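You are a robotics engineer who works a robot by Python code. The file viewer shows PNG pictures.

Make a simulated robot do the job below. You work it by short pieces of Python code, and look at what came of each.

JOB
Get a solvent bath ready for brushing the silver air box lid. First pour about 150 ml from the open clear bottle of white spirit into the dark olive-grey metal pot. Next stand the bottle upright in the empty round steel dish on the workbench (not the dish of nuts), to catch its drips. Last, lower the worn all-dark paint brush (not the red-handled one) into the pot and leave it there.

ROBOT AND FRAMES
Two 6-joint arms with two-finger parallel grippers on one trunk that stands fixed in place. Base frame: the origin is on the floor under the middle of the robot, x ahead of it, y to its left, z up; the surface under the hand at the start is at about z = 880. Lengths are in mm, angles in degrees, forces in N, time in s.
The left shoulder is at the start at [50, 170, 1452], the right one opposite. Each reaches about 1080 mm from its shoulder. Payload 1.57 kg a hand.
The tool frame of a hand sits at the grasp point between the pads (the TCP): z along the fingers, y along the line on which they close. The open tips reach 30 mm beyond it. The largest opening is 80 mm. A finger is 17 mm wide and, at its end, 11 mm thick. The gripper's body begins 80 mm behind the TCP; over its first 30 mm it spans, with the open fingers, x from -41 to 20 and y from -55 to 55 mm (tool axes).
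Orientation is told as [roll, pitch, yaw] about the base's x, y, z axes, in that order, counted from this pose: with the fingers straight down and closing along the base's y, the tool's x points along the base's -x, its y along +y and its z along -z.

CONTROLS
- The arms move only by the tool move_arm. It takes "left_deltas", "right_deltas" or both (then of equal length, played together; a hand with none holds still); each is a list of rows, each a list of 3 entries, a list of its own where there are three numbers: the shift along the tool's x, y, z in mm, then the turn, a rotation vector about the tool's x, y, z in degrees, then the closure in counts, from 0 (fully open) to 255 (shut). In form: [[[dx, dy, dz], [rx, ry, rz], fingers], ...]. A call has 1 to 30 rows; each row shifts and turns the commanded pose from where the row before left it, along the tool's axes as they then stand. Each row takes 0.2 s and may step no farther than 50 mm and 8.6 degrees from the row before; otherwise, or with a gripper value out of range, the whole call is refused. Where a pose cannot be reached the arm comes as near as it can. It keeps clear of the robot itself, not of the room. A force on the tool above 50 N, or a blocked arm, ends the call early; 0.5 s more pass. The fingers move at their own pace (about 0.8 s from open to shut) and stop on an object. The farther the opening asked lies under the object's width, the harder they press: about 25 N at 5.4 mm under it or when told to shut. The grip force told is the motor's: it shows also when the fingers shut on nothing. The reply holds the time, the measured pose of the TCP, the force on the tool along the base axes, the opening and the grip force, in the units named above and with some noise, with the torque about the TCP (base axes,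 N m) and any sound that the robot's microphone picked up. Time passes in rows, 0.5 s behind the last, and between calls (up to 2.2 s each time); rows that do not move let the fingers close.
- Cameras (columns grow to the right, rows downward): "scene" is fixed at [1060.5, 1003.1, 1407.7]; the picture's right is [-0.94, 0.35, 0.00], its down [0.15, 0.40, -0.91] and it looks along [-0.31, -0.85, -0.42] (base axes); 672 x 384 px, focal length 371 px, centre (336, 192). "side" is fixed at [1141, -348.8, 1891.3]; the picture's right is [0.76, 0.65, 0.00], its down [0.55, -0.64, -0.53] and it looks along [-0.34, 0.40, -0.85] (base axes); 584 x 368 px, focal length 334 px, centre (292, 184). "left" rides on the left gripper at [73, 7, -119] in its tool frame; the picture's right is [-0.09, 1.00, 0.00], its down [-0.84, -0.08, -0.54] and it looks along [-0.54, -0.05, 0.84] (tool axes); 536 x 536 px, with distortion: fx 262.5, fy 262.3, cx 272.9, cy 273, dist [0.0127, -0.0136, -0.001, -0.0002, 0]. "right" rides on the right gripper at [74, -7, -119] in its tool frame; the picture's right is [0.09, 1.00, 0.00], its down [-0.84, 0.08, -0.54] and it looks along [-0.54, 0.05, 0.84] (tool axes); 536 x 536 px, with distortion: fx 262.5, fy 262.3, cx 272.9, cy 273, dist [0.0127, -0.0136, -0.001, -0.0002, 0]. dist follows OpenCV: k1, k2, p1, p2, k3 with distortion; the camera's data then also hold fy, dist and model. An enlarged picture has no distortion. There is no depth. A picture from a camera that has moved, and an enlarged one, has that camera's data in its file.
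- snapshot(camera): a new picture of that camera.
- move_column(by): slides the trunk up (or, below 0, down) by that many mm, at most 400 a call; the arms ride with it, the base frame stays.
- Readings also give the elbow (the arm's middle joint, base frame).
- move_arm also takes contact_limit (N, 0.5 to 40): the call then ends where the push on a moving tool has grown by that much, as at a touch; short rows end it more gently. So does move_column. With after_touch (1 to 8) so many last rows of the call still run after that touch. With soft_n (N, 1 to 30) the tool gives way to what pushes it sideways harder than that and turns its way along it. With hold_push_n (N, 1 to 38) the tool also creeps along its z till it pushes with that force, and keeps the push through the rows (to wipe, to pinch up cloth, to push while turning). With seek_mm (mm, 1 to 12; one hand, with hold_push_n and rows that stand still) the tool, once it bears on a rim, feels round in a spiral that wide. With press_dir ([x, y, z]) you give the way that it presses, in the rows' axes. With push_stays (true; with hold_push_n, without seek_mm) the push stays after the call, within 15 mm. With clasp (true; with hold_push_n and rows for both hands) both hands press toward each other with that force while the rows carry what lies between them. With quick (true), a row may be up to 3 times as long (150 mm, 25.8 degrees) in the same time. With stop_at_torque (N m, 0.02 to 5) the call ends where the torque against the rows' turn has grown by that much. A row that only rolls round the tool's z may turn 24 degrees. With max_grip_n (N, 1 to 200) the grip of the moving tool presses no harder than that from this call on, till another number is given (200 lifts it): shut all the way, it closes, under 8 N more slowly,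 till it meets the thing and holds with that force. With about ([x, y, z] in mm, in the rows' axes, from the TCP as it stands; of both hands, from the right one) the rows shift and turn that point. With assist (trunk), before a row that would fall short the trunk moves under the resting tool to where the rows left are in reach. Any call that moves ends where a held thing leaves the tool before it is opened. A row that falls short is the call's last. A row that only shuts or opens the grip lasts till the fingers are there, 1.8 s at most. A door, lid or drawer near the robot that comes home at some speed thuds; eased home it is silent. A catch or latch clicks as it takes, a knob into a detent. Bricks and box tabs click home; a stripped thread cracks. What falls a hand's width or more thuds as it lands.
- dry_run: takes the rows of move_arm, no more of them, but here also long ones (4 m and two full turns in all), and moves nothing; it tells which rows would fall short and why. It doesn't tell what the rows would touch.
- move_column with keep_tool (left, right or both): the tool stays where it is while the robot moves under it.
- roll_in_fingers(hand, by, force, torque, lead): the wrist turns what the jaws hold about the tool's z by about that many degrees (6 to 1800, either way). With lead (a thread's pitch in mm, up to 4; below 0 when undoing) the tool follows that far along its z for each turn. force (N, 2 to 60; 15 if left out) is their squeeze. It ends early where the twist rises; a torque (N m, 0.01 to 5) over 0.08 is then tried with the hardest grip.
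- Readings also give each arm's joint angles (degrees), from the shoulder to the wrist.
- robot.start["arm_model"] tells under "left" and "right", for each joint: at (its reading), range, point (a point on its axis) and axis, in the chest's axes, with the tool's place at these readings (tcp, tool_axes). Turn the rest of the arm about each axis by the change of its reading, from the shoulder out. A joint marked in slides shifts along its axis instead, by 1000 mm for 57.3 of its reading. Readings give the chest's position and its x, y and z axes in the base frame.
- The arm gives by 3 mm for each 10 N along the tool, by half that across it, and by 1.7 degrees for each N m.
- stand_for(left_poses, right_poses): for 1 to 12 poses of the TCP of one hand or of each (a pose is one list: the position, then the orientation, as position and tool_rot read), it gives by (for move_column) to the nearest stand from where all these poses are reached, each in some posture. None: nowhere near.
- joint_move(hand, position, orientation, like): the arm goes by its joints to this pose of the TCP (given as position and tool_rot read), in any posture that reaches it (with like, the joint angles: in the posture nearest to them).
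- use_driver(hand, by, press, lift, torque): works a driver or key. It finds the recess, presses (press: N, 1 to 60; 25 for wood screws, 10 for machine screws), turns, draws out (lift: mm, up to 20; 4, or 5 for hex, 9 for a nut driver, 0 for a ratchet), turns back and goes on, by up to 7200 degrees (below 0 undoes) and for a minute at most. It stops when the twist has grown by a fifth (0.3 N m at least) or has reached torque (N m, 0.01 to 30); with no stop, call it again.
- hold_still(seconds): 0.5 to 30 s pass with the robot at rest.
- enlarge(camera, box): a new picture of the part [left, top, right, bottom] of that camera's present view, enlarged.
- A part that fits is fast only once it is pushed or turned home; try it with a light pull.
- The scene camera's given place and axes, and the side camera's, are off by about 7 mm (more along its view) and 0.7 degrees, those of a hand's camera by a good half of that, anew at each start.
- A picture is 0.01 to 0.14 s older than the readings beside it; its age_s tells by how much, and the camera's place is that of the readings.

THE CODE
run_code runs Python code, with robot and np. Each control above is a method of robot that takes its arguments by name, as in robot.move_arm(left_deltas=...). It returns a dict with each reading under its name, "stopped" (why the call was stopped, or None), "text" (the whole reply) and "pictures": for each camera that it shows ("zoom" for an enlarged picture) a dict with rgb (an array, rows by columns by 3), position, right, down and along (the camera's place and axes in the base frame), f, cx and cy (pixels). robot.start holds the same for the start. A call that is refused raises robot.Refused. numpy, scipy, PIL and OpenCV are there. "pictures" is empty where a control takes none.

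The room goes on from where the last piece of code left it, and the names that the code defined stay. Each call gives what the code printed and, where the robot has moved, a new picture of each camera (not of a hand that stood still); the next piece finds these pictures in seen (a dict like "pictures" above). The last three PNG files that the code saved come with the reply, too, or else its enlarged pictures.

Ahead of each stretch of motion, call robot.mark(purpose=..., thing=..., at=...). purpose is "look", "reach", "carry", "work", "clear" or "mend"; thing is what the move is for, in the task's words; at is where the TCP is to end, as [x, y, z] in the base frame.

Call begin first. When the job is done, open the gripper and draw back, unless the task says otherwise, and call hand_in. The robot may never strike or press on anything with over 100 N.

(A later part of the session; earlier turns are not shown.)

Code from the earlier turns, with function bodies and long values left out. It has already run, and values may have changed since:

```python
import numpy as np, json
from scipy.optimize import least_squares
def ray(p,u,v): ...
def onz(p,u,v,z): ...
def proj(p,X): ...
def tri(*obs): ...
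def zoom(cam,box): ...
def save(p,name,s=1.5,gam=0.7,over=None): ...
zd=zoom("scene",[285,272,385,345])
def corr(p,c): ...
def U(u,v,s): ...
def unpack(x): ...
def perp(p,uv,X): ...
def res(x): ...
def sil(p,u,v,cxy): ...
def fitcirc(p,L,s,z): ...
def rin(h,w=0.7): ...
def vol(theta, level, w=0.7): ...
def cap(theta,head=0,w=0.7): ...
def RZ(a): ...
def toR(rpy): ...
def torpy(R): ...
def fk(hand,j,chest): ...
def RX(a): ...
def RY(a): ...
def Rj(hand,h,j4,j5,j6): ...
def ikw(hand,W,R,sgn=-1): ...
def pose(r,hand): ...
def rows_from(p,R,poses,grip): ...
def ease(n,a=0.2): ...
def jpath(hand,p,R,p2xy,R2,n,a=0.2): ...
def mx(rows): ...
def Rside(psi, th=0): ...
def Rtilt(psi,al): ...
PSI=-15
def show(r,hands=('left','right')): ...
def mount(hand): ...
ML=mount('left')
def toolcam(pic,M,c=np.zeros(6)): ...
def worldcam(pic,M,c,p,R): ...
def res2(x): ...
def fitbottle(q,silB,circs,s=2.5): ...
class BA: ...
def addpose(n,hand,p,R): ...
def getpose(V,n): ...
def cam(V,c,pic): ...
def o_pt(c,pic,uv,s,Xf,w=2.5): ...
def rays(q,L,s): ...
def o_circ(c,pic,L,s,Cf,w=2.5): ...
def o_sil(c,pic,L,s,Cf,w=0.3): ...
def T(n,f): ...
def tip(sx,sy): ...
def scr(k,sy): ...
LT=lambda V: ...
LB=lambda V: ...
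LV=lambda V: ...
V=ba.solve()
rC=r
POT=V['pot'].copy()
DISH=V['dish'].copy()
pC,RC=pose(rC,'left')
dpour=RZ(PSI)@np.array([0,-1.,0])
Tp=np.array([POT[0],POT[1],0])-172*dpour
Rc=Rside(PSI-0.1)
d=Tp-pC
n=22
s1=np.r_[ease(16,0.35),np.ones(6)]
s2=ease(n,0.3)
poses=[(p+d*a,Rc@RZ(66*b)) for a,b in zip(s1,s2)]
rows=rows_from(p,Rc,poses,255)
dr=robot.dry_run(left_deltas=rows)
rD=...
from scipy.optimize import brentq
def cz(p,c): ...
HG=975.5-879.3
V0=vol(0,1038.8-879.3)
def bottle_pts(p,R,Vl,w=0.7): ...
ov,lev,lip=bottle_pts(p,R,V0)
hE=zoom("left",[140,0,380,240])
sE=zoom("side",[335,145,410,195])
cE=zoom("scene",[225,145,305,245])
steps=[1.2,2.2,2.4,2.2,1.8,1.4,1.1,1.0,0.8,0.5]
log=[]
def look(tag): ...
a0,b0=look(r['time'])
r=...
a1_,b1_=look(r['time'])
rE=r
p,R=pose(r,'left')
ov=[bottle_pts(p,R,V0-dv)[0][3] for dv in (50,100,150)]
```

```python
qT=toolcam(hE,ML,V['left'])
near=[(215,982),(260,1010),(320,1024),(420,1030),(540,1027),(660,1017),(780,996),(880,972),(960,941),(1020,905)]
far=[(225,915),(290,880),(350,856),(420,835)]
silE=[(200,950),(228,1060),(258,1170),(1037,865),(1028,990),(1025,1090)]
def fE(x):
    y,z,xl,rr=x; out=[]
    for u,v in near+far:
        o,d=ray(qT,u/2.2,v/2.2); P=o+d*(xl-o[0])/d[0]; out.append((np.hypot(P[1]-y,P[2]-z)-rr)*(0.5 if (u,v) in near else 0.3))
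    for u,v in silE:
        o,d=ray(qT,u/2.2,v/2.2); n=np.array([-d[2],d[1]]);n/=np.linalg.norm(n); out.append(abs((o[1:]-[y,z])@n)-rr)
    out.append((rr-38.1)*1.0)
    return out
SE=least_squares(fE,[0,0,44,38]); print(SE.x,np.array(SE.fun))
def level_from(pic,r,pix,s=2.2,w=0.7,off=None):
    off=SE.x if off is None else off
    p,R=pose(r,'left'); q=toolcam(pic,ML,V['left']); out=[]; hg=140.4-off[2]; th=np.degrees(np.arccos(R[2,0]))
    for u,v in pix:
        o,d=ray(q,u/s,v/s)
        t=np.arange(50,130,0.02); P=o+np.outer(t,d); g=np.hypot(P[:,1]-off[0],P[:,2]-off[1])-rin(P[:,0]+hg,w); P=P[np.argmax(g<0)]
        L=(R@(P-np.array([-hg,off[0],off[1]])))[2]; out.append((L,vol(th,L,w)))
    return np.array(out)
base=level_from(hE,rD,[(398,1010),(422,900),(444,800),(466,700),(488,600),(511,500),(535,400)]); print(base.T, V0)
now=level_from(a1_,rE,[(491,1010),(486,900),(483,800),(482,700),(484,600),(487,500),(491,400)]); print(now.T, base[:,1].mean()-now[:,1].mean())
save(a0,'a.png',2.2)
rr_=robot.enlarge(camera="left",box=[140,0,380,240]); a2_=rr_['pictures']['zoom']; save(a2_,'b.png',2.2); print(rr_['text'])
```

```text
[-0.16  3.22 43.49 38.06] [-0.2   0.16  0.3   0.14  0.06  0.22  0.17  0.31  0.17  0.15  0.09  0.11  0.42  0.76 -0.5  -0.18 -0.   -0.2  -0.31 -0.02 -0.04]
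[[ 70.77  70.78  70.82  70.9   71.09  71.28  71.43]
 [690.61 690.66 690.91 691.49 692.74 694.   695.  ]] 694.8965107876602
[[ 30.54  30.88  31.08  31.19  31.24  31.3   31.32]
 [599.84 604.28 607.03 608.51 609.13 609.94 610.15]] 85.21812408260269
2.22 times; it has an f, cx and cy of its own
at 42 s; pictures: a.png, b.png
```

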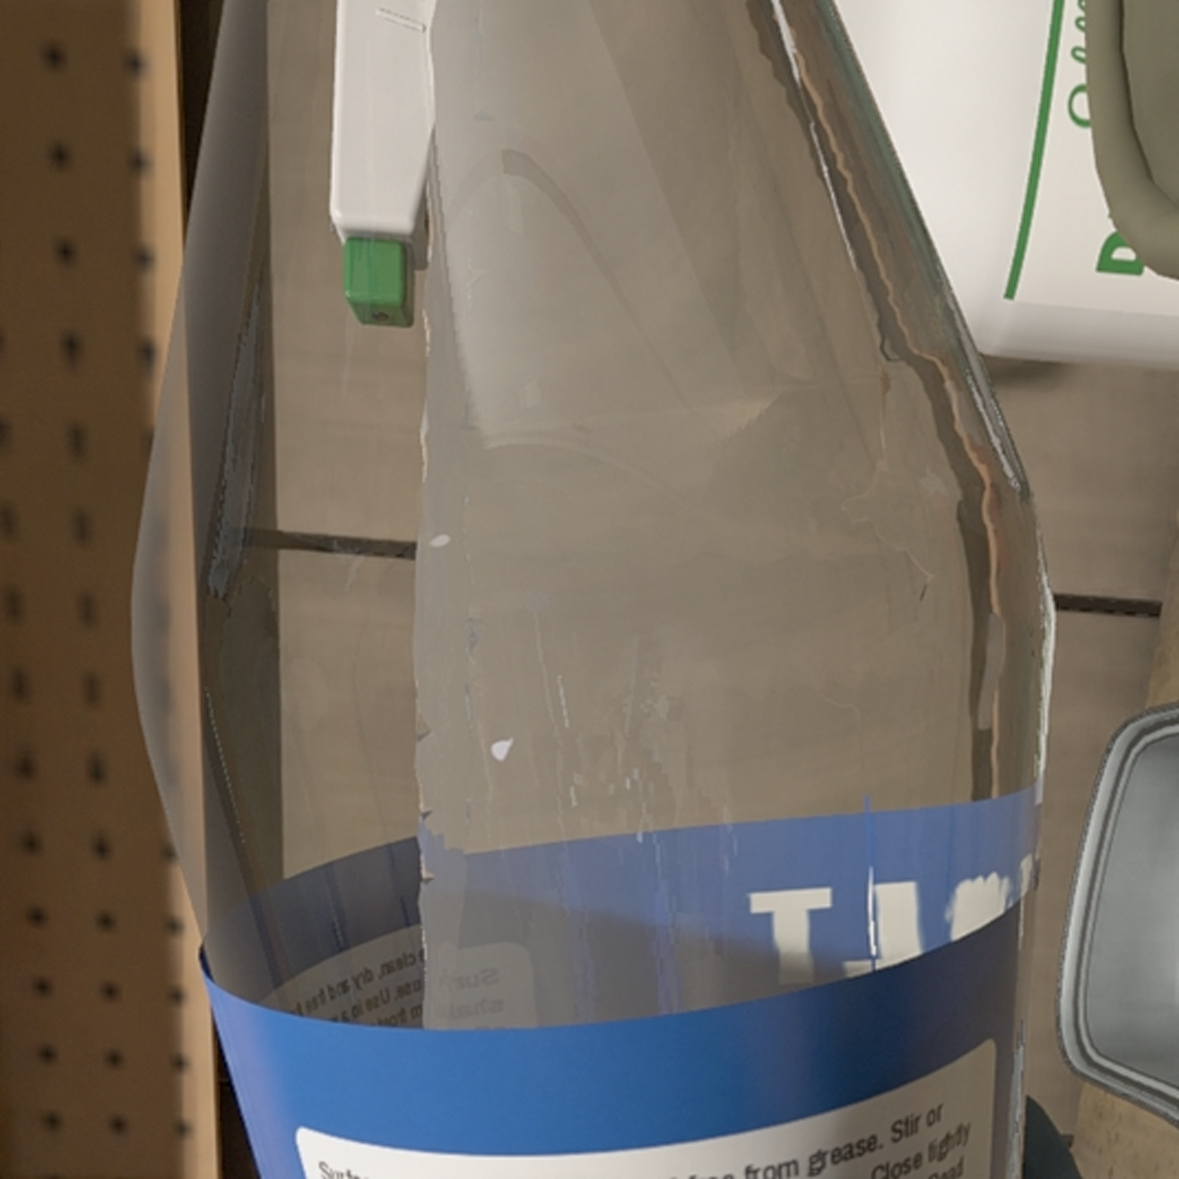

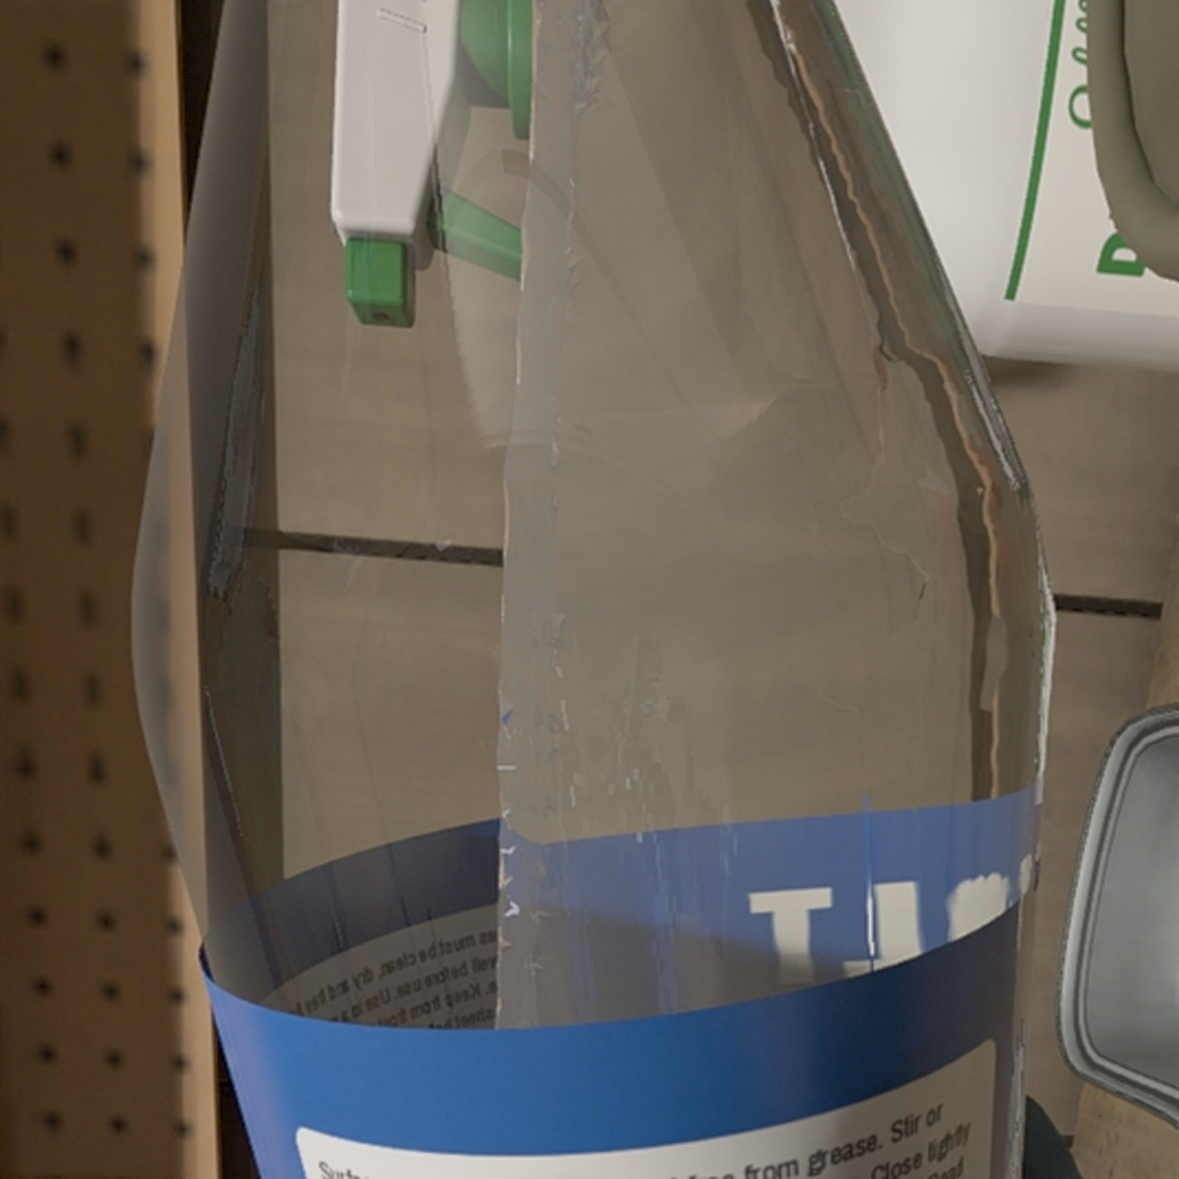

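```python
def edge(pic):
    im=pic['rgb'].astype(float)[388:412,:,2]; pr=np.median(im,0); k=4
    g=np.array([pr[u:u+k].mean()-pr[u-k:u].mean() for u in range(180,290)]); u=180+g.argmax()
    return u*2.2,g.max()
def poured(pic,r):
    u,g=edge(pic); return 692.3-3.5-level_from(pic,r,[(u,880)])[0,1],u,g
for a in (a0,a1_,a2_): print(poured(a,rE))
assert abs(poured(a1_,rE)[0]-85)<8 and abs(poured(a2_,rE)[0]-100)<9
robot.mark(purpose="work",thing="pour white spirit into the dark olive-grey metal pot",at=[962,271,1058])
r=robot.move_arm(left_deltas=[[[0,0,0],[0,0,a],255] for a in (0.5,0.6,0.4)]); t0=r['time']; hist=[]
while True:
    pic=zoom("left",[140,0,380,240]); v=poured(pic,r); hist.append((r['time'],pic,r)); print(r['time'],v,r['left_tool_rot'],r.get('left_mean force'))
    if v[0]>=146 or r['time']-t0>6: break
    r=robot.hold_still(seconds=0.7)
back=[-1.5,-3,-3.5,-3.5,-3,-1.5]
r=robot.move_arm(left_deltas=[[[0,0,0],[0,0,a],255] for a in back]); show(r,('left',))
W1=[]
for i in range(2):
    r=robot.hold_still(seconds=3); W1.append(r['left_mean force']); print(r['left_mean force'])
rF=r; p,R=pose(r,'left'); print('tilt',np.degrees(np.arccos(R[2,0])))
hF=zoom("left",[140,0,380,240]); save(hist[-1][1],'a.png',2.2); save(hF,'b.png',2.2); sF=zoom("side",[300,150,400,240]); save(sF,'c.png',2)
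```

```text
(np.float64(26.877370538917603), np.float64(420.20000000000005), np.float64(54.5))
(np.float64(84.67049263038939), np.float64(486.20000000000005), np.float64(56.375))
(np.float64(96.43337894634965), np.float64(499.40000000000003), np.float64(57.125))
42.9 (np.float64(105.02168744515416), np.float64(495.00000000000006), np.float64(67.75)) [-90.1, 8.1, 74.9] None
43.9 (np.float64(113.16223604489653), np.float64(503.80000000000007), np.float64(66.75)) [-90.1, 8.1, 75.0] [0.21, 0.24, -4.67]
44.9 (np.float64(123.34991884953149), np.float64(514.8000000000001), np.float64(73.25)) [-90.1, 8.1, 74.9] [-0.2, 0.28, -4.65]
45.9 (np.float64(125.39725687336784), np.float64(517.0), np.float64(71.375)) [-90.1, 8.1, 74.9] [0.14, -0.2, -4.58]
46.9 (np.float64(131.52111038523003), np.float64(523.6), np.float64(86.625)) [-90.1, 8.1, 74.9] [0.09, 0.08, -4.62]
47.9 (np.float64(139.66339944187587), np.float64(532.4000000000001), np.float64(66.125)) [-90.1, 8.1, 74.9] [-0.22, -0.1, -4.46]
48.9 (np.float64(143.75246013064464), np.float64(536.8000000000001), np.float64(62.5)) [-90.1, 8.1, 74.9] [0.12, -0.04, -4.12]
49.9 (np.float64(147.82302194832891), np.float64(541.2), np.float64(45.5)) [-90.1, 8.1, 74.9] [-0.18, 0.23, -4.13]
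t 51.8 stopped None chest [1.2, 0.9, 1059.0]
left [960.9, 271.0, 1059.1] [-90.2, 24.0, 74.9] F [0.1, 0.6, -4.8] T [-0.1, 0.03, 0.0] gap 71.5 21.2 [12.7, 0.0, 8.9, 9.1, 90.5, -27.7, 23.5]
[-0.1, -0.08, -4.31]
[0.0, -0.1, -3.98]
tilt 65.99999999999999
at 58 s; pictures: scene, left, side, a.png, b.png, c.png
```

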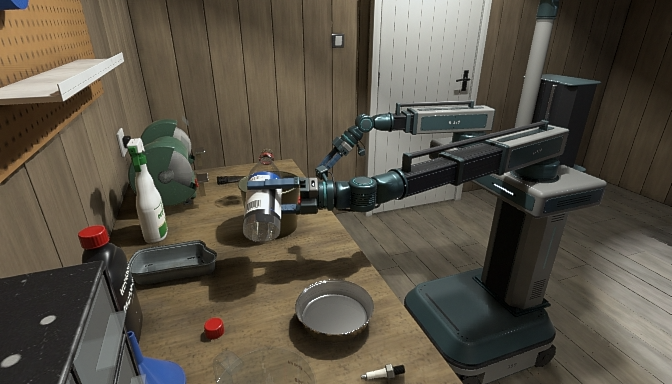

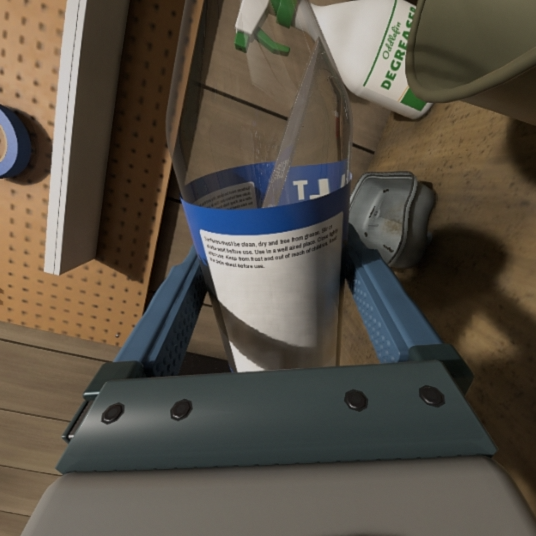

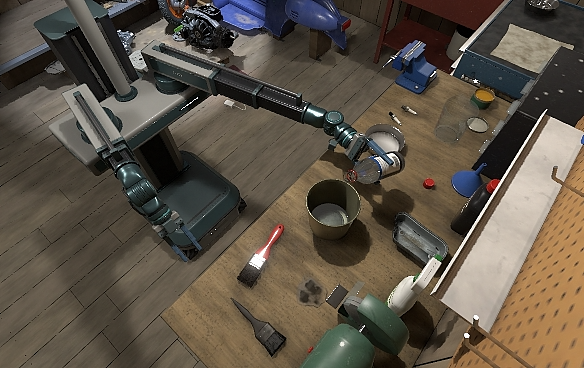

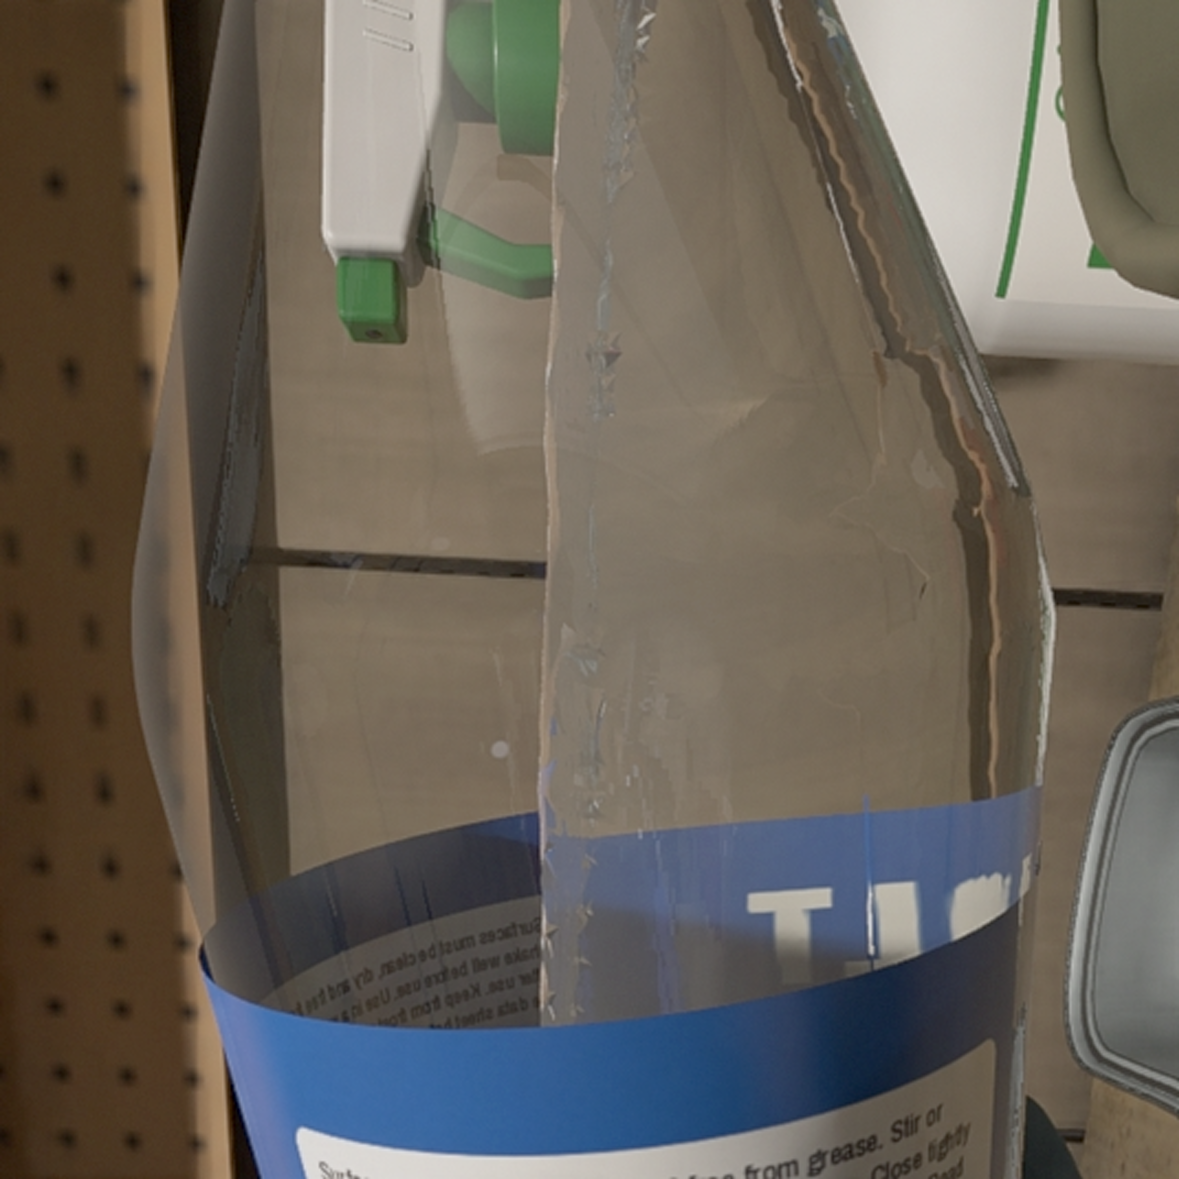

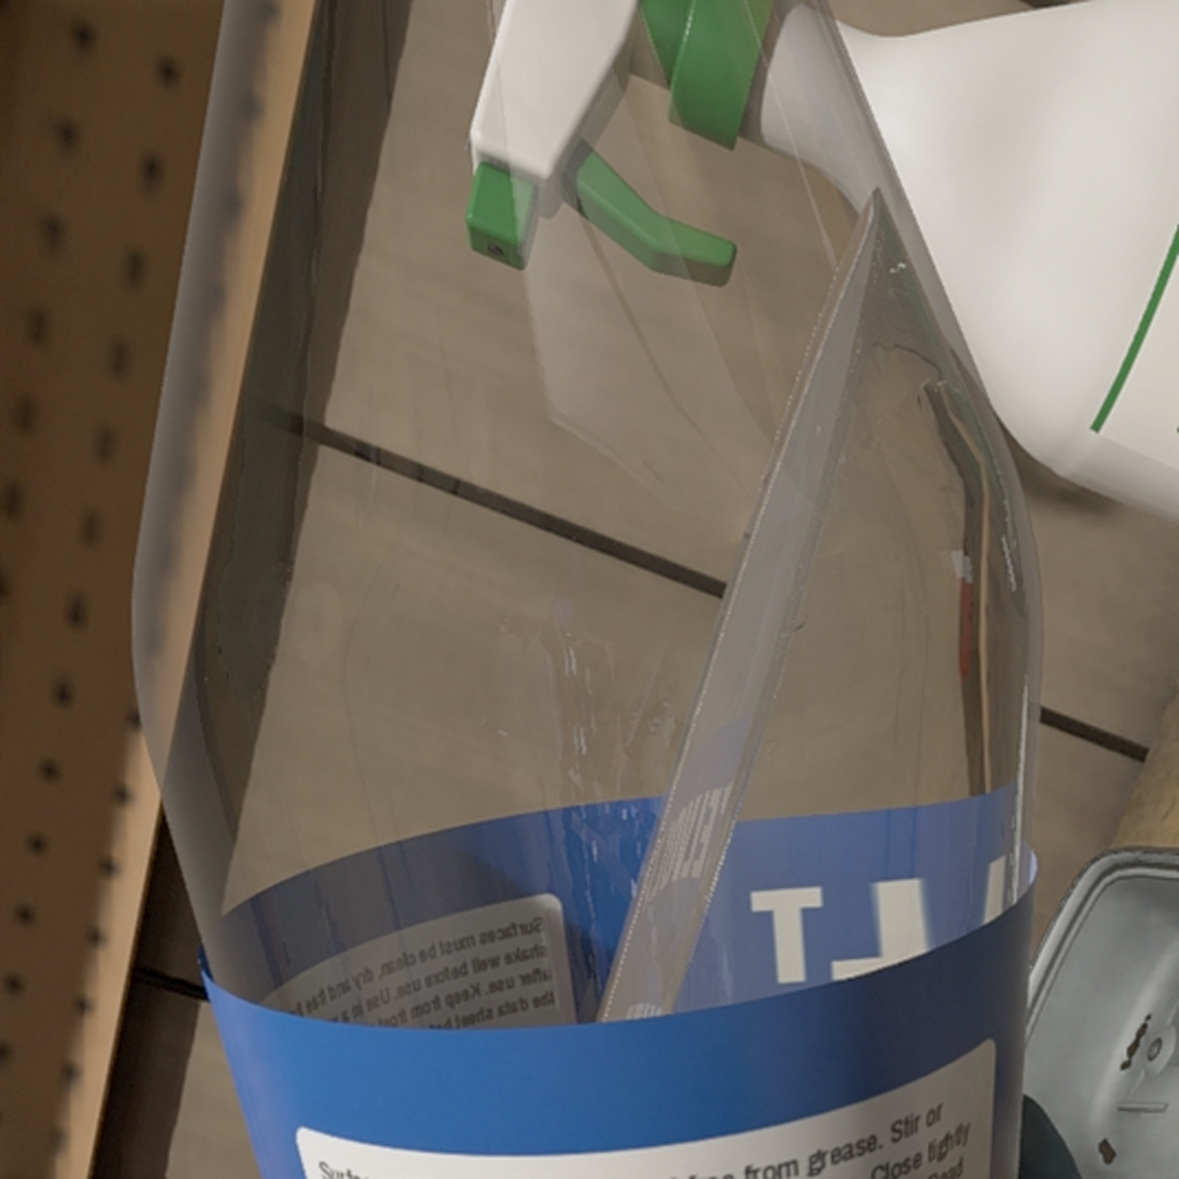

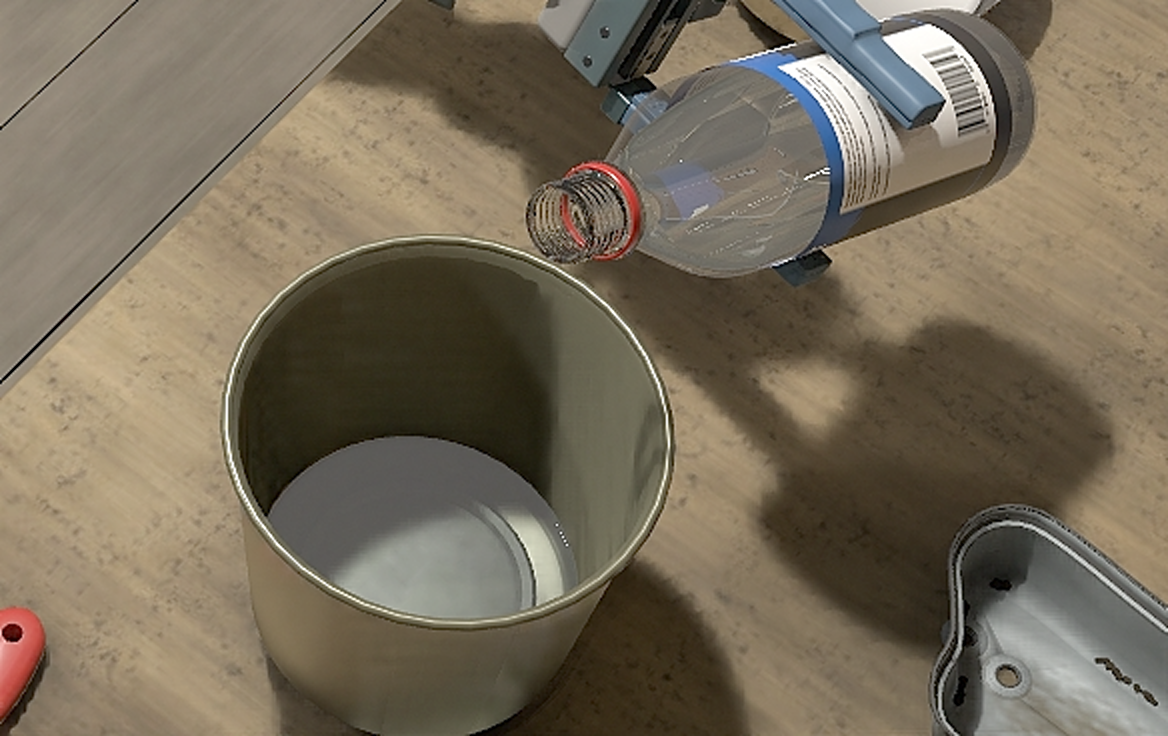

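```python
after=level_from(hF,rF,[(601,1010),(632,900),(661,800),(692,700),(723,600),(756,500)]); print(after.T,'poured',base[:,1].mean()-after[:,1].mean())
p,R=pose(rF,'left')
PSI2=-6
Rend=Rside(PSI2); goal=np.array([DISH[0],DISH[1],p[2]])-Rend@np.array([0,SE.x[0],2.0]); print(goal, ikw('left',goal-220*Rend[:,2],Rend))
n=22; s1=np.r_[np.zeros(2),ease(20,0.35)]; s2=np.r_[ease(16,0.35),np.ones(6)]
Rst=Rside(PSI,66.0)
poses=[(p+(goal-p)*a,Rside(PSI+(PSI2-PSI)*a,66*(1-b))) for a,b in zip(s1,s2)]
rows=rows_from(p,Rst,poses,255); print(mx(rows))
for (pp,RR) in poses[::2]:
    b=pp-RR[:,0]*HG; print(pp,'base',b,'low',round(b[2]-38*np.sqrt(1-min(1,RR[2,0]**2))))
print(robot.dry_run(left_deltas=rows)['text'])
```

```text
[[ 57.05  57.27  57.38  57.35  57.25  56.97]
 [586.71 588.58 589.52 589.21 588.35 585.98]] poured 104.14235577625107
[ 876.44  499.34 1059.1 ] [ 30.11 701.88  90.   -36.11  90.  ]
(np.float64(18.724889211003955), np.float64(6.383766010902343))
[ 960.8  271.  1059.1] base [ 983.44  355.51 1019.1 ] low 985
[ 960.34  272.25 1059.1 ] base [ 982.02  353.47 1012.32] low 979
[ 956.63  282.29 1059.1 ] base [975.64 355.5  999.65] low 970
[ 949.21  302.37 1059.1 ] base [963.72 361.61 984.71] low 961
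[ 938.09  332.48 1059.1 ] base [947.49 374.6  973.12] low 956
[ 925.11  367.61 1059.1 ] base [929.68 390.7  965.83] low 957
[ 912.13  402.73 1059.1 ] base [913.59 411.16 963.28] low 960
[ 899.15  437.86 1059.1 ] base [899.29 438.8  962.9 ] low 963
[ 888.03  467.97 1059.1 ] base [888.03 467.97 962.9 ] low 963
[ 880.62  488.05 1059.1 ] base [880.62 488.05 962.9 ] low 963
[ 876.91  498.09 1059.1 ] base [876.91 498.09 962.9 ] low 963
left hand would fall short: row 16 (row 16: the arm can't take that pose from this posture; short by 19.0 mm and 1.0 degrees; another posture of the arm reaches the last pose; with assist the robot looks for a place from which the rows are in reach)
at 58 s; pictures: scene, side
```

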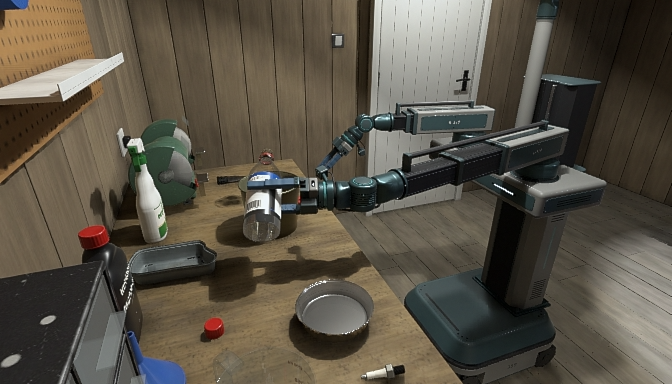

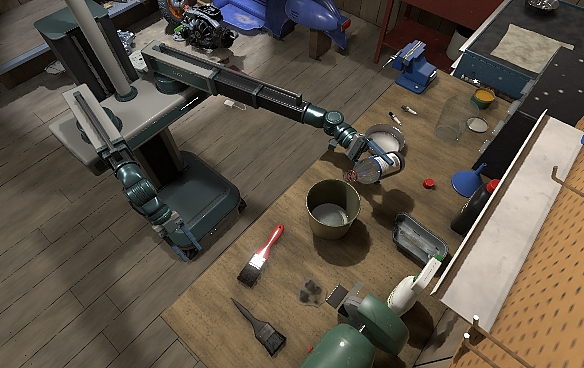

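```python
after=level_from(hF,rF,[(677,1010),(711,900),(743,800),(773,700),(803,600),(831,500)]); print(after.T,'poured',base[:,1].mean()-after[:,1].mean())
print(rF['left_joint angles'], R)
for name,R_st,ps2 in [('meas',R,-6),('meas',R,-10),('ideal',Rst,-10),('meas',R,-15)]:
    Rend=Rside(ps2); goal=np.array([DISH[0],DISH[1],p[2]])-Rend@np.array([0,SE.x[0],2.0])
    poses=[(p+(goal-p)*a,Rside(PSI+(ps2-PSI)*a,66*(1-b))) for a,b in zip(s1,s2)]
    rows=rows_from(p,R_st,poses,255); print(name,ps2,robot.dry_run(left_deltas=rows)['text'])
```

```text
[[ 52.07  52.27  52.31  52.43  52.42  52.39]
 [542.37 544.17 544.56 545.67 545.58 545.33]] poured 147.588506630373
[12.7, 0.0, 8.9, 9.1, 90.5, -27.7, 23.4] [[-0.24 -0.1   0.97]
 [-0.88 -0.39 -0.26]
 [ 0.41 -0.91  0.  ]]
meas -6 left hand would fall short: row 14 (row 14: the arm can't take that pose from this posture; short by 18.0 mm and 3.0 degrees; no clear posture reaches the last pose from here; with assist the robot looks for a place from which the rows are in reach)
meas -10 left hand would fall short: row 14 (row 14: the arm can't take that pose from this posture; short by 18.0 mm and 3.0 degrees; no clear posture reaches the last pose from here; with assist the robot looks for a place from which the rows are in reach)
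ideal -10 left hand would fall short: row 16 (row 16: the arm can't take that pose from this posture; short by 19.0 mm and 1.0 degrees; another posture of the arm reaches the last pose; with assist the robot looks for a place from which the rows are in reach)
meas -15 left hand would fall short: row 14 (row 14: the arm can't take that pose from this posture; short by 18.0 mm and 3.0 degrees; no clear posture reaches the last pose from here; with assist the robot looks for a place from which the rows are in reach)
at 58 s; pictures: scene, side
```

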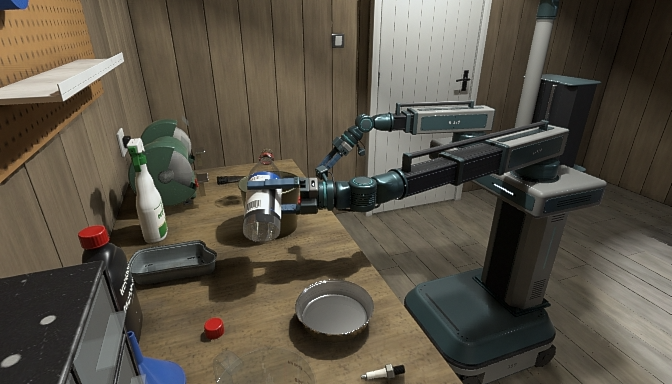

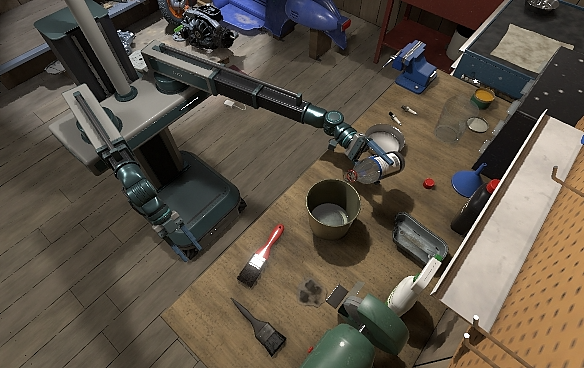

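```python
ps2=-10; Rend=Rside(ps2); goal=np.array([DISH[0],DISH[1],p[2]])-Rend@np.array([0,SE.x[0],2.0])
poses=[(p+(goal-p)*a,Rside(PSI+(ps2-PSI)*a,66*(1-b))) for a,b in zip(s1,s2)]
for th in (65.5,66.1,66.25,66.4,66.6,66.8,67.0):
    rows=rows_from(p,Rside(PSI,th),poses,255); print(th,robot.dry_run(left_deltas=rows)['text'][:130])
pf,Rf=fk('left',rF['left_joint angles'],rF['chest position']); print(pf,torpy(Rf),Rf[:,2])
```

```text
65.5 left hand would fall short: row 14 (row 14: the arm can't take that pose from this posture; short by 18.0 mm and 3.0 degrees; no c
66.1 left hand would fall short: row 16 (row 16: the arm can't take that pose from this posture; short by 10.0 mm and 0.0 degrees; anot
66.25 every row is in reach
66.4 every row is in reach
66.6 every row is in reach
66.8 every row is in reach
67.0 every row is in reach
[ 958.21  270.32 1060.76] [-90.26  23.85  74.91] [ 0.97 -0.26  0.  ]
at 58 s; pictures: scene, side
```

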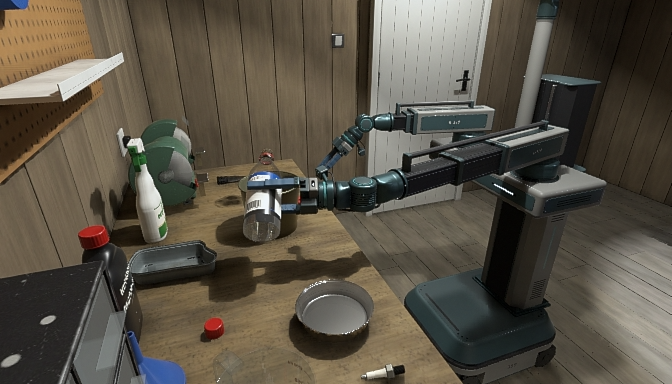

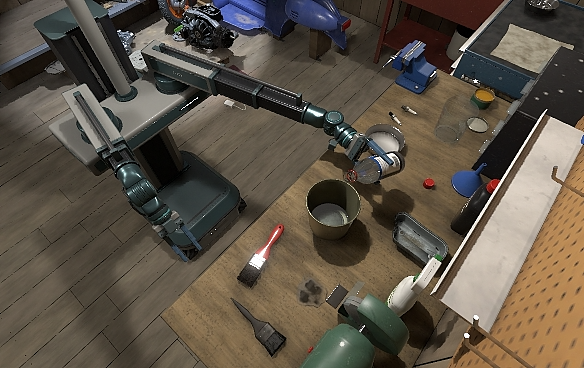

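```python
poses=[(p+(goal-p)*a,Rside(PSI+(ps2-PSI)*a,66.5-66.1*b)) for a,b in zip(s1,s2)]
rows=rows_from(p,Rside(PSI,66.5),poses,255); dr=robot.dry_run(left_deltas=rows); print(dr['text']); assert 'every row' in dr['text']
robot.mark(purpose="carry",thing="bottle of white spirit into the empty round steel dish",at=[float(goal[0]),float(goal[1]),977])
r=robot.move_arm(left_deltas=rows); show(r,('left',))
p,R=pose(r,'left'); print('axis',R[:,0],np.degrees(np.arccos(R[2,0])))
assert not r['stopped'] and np.linalg.norm(p[:2]-DISH[:2])<8
r=robot.move_column(by=float(983-p[2])); show(r,('left',)); rG=r
p,R=pose(r,'left')
zg=zoom("scene",[280,200,400,345]); save(zg,'a.png',2.5)
sg=zoom("side",[350,90,430,170]); save(sg,'b.png',2)
```

```text
every row is in reach
t 62.8 stopped None chest [1.1, 1.4, 1059.0]
left [877.2, 500.9, 1057.8] [121.7, 90.0, -68.2] F [-0.1, -0.4, -4.2] T [0.04, 0.03, 0.03] gap 71.4 20.8 [31.1, 0.0, 8.8, 9.0, 90.2, -41.0, 89.9]
axis [-0.  0.  1.] 8.537736462515939e-07
t 64.2 stopped None chest [0.5, -0.3, 984.3]
left [874.3, 500.5, 987.0] [162.9, 89.5, -27.1] F [0.9, 1.1, 20.1] T [0.03, 0.02, 0.04] gap 71.4 20.4 [31.2, 0.0, 8.8, 9.0, 90.7, -41.1, 89.7]
at 64 s; pictures: scene, right, left, side, a.png, b.png
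```

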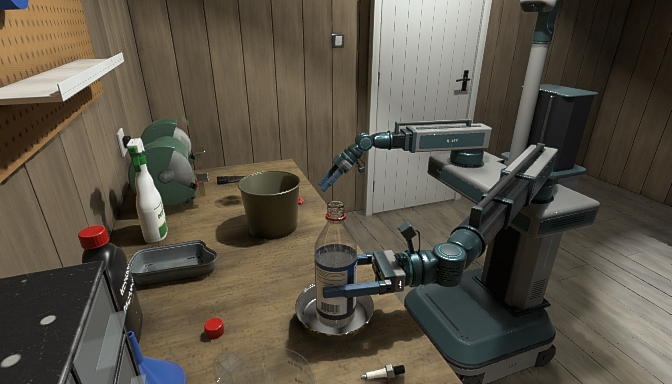

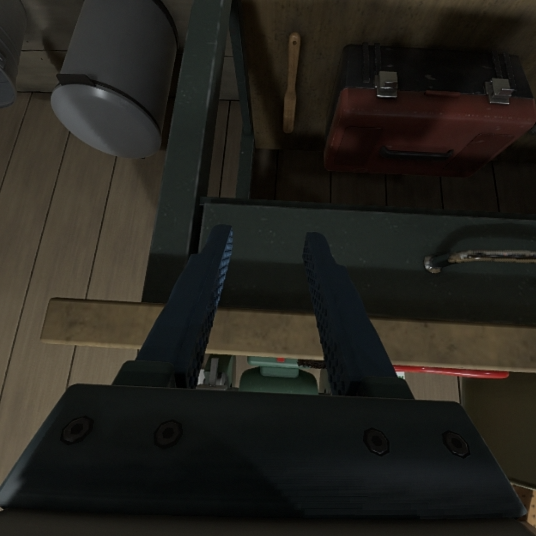

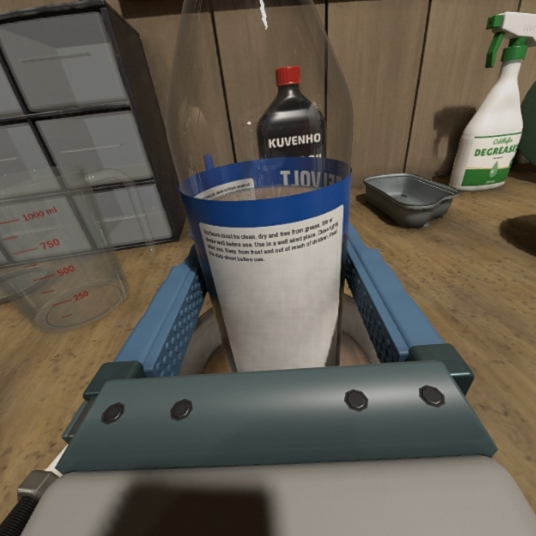

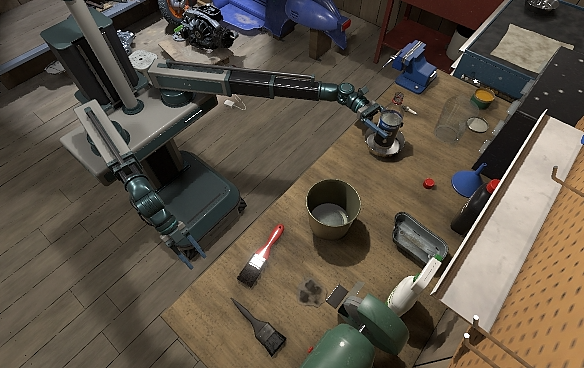

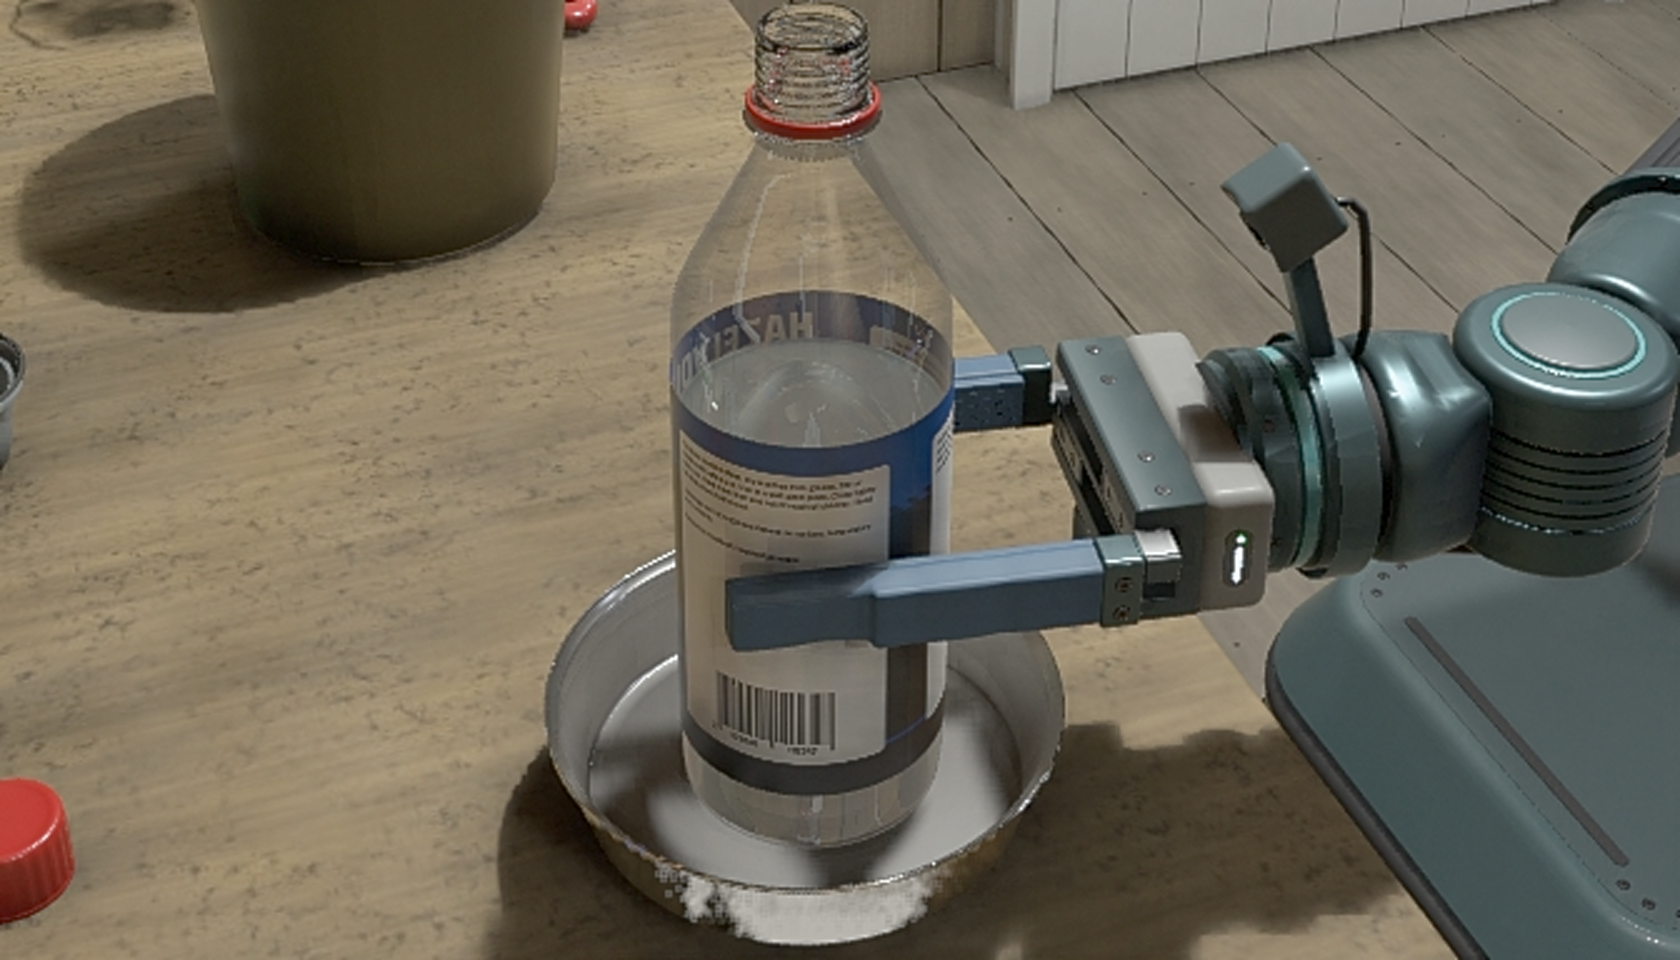

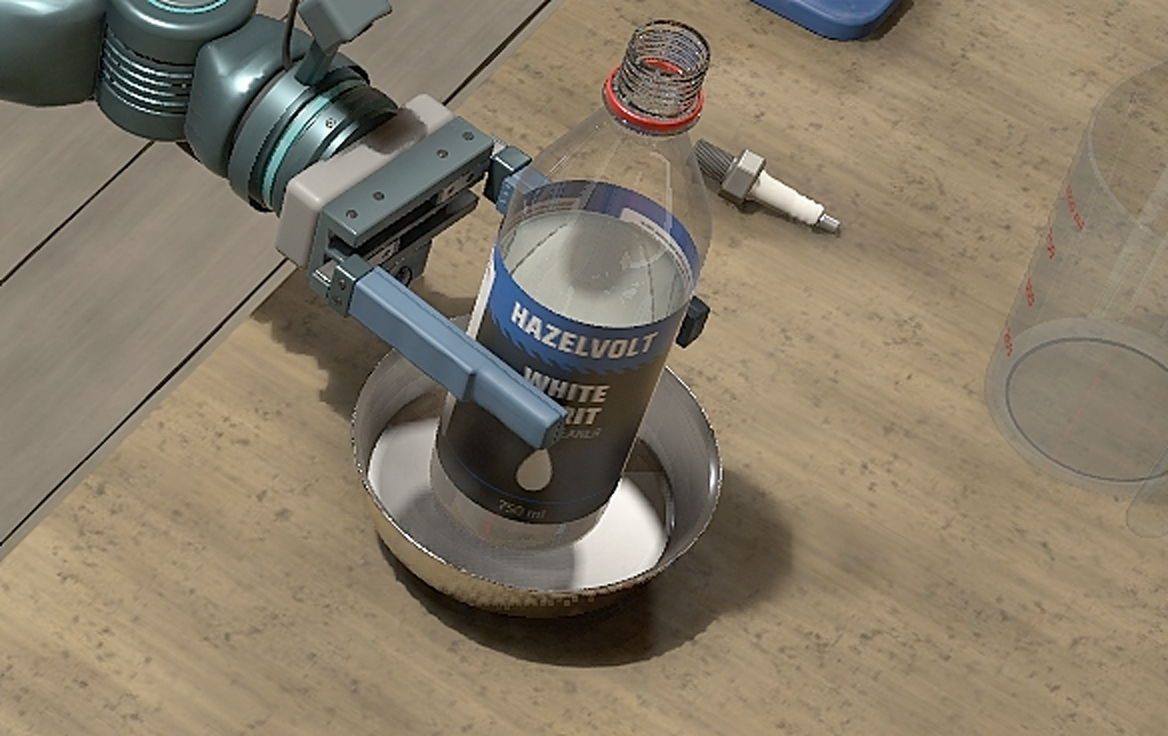

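```python
print(rG['text'])
top=tri((cz(zg,'scene'),812/2.5,28/2.5),(cz(sg,'side'),668/2,55/2)); print('top',top,'base z',top[0][2]-242.9)
Lf=[(329,470),(350,385),(420,315),(520,262),(660,236),(800,257),(920,320),(990,410),(1008,490)]
for z in (882,886,890,894): print('floor',z,fitcirc(cz(zd,'scene'),Lf,2,z))
Lb2=[(690,780),(725,823),(770,842),(815,848),(870,838),(910,815),(935,775)]
for z in (886,890,894,898): print('base',z,fitcirc(cz(zg,'scene'),Lb2,2.5,z))
print('dish',DISH, fitcirc(cz(zg,'scene'),[(546,715),(570,630),(640,566),(1040,632),(1065,710),(1030,800),(940,865),(810,890),(690,872),(590,805)],2.5,DISH[2]))
# liquid level, upright
Llv=[(680,405),(700,375),(750,348),(812,338),(880,349),(925,378)]
for z in (1014,1018,1022): print('level',z,fitcirc(cz(zg,'scene'),Llv,2.5,z))
```

```text
time: 64.2
left_position: [874.3, 500.5, 987.0]
left_tool_rot: [162.9, 89.5, -27.1]
left_force: [0.9, 1.1, 20.1]
left_wrist_torque: [0.03, 0.02, 0.04]
left_finger_gap: 71.4
left_grasp_force: 20.4
left_joint angles: [31.2, 0.0, 8.8, 9.0, 90.7, -41.1, 89.7]
left_elbow: [572.6, 488.4, 984.9]
right_position: [638.4, -265.4, 828.1]
right_tool_rot: [0.1, -44.8, -4.3]
right_force: [-0.1, -0.9, 0.5]
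right_wrist_torque: [0.03, 0.0, 0.03]
right_finger_gap: 42.2
right_grasp_force: 0.1
right_joint angles: [10.9, 0.0, 0.4, 2.0, 6.6, -45.7, -9.4]
right_elbow: [384.2, -237.2, 985.2]
trunk travel left (down, up): [-489.0, 481.0]
chest position: [0.5, -0.3, 984.3]
chest axes: [[1.0, 0.0, 0.0004], [0.0, 1.0, 0.0004], [-0.0004, -0.0004, 1.0]]
top (array([ 876.03,  497.51, 1133.63]), [0.7217176040457745, 0.7217176040459411]) base z 890.7335822198519
floor 882 (array([875.18, 488.78,  63.84]), np.float64(0.8195450347332951))
floor 886 (array([876.62, 492.77,  63.36]), np.float64(0.8133666773149884))
floor 890 (array([878.06, 496.76,  62.88]), np.float64(0.8071883200526813))
floor 894 (array([879.5 , 500.75,  62.4 ]), np.float64(0.8010099625471554))
base 886 (array([871.83, 487.6 ,  37.58]), np.float64(0.2650490500630909))
base 890 (array([873.3 , 491.63,  37.29]), np.float64(0.2630357294725201))
base 894 (array([874.78, 495.65,  37.01]), np.float64(0.26102240929809284))
base 898 (array([876.26, 499.68,  36.72]), np.float64(0.25900908878647755))
dish [878.45 499.29 921.15  74.62] (array([877.92, 498.61,  74.73]), np.float64(1.1033438743450859))
level 1014 (array([874.42, 494.09,  36.15]), np.float64(0.3249966857061537))
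level 1018 (array([876.34, 499.34,  35.79]), np.float64(0.3217352295649789))
level 1022 (array([878.27, 504.6 ,  35.43]), np.float64(0.3184737733572547))
at 64 s; pictures: none, as the robot has not moved
```

```python
n=12; s=np.diff(np.r_[0,ease(n,0.45)])
rows=[[[0,0,0],[0,0,0],0],[[0,0,0],[0,0,0],0]]+[[[0,0,float(-115*a)],[0,0,0],0] for a in s]
dr=robot.dry_run(left_deltas=rows); print(dr['text']); assert 'every row' in dr['text']
robot.mark(purpose="clear",thing="bottle of white spirit",at=[764,521,984])
r=robot.move_arm(left_deltas=rows); show(r); rH=r
zh=zoom("scene",[280,200,400,345]); save(zh,'a.png',2)
```

```text
every row is in reach
t 68.7 stopped None chest [0.9, -0.6, 984.4]
left [764.4, 520.2, 984.3] [144.4, 89.8, -45.6] F [-0.8, -0.3, -0.4] T [0.04, -0.03, 0.0] gap 79.9 0.0 [37.9, 0.0, 6.5, 6.7, 90.3, -47.9, 89.9]
right [637.8, -264.0, 829.3] [0.0, -44.9, -4.2] F [-0.7, -1.0, 0.2] T [-0.01, 0.01, 0.02] gap 42.2 0.0 [10.9, 0.0, 0.4, 2.0, 6.7, -45.5, -9.5]
at 69 s; pictures: scene, left, side, a.png
```

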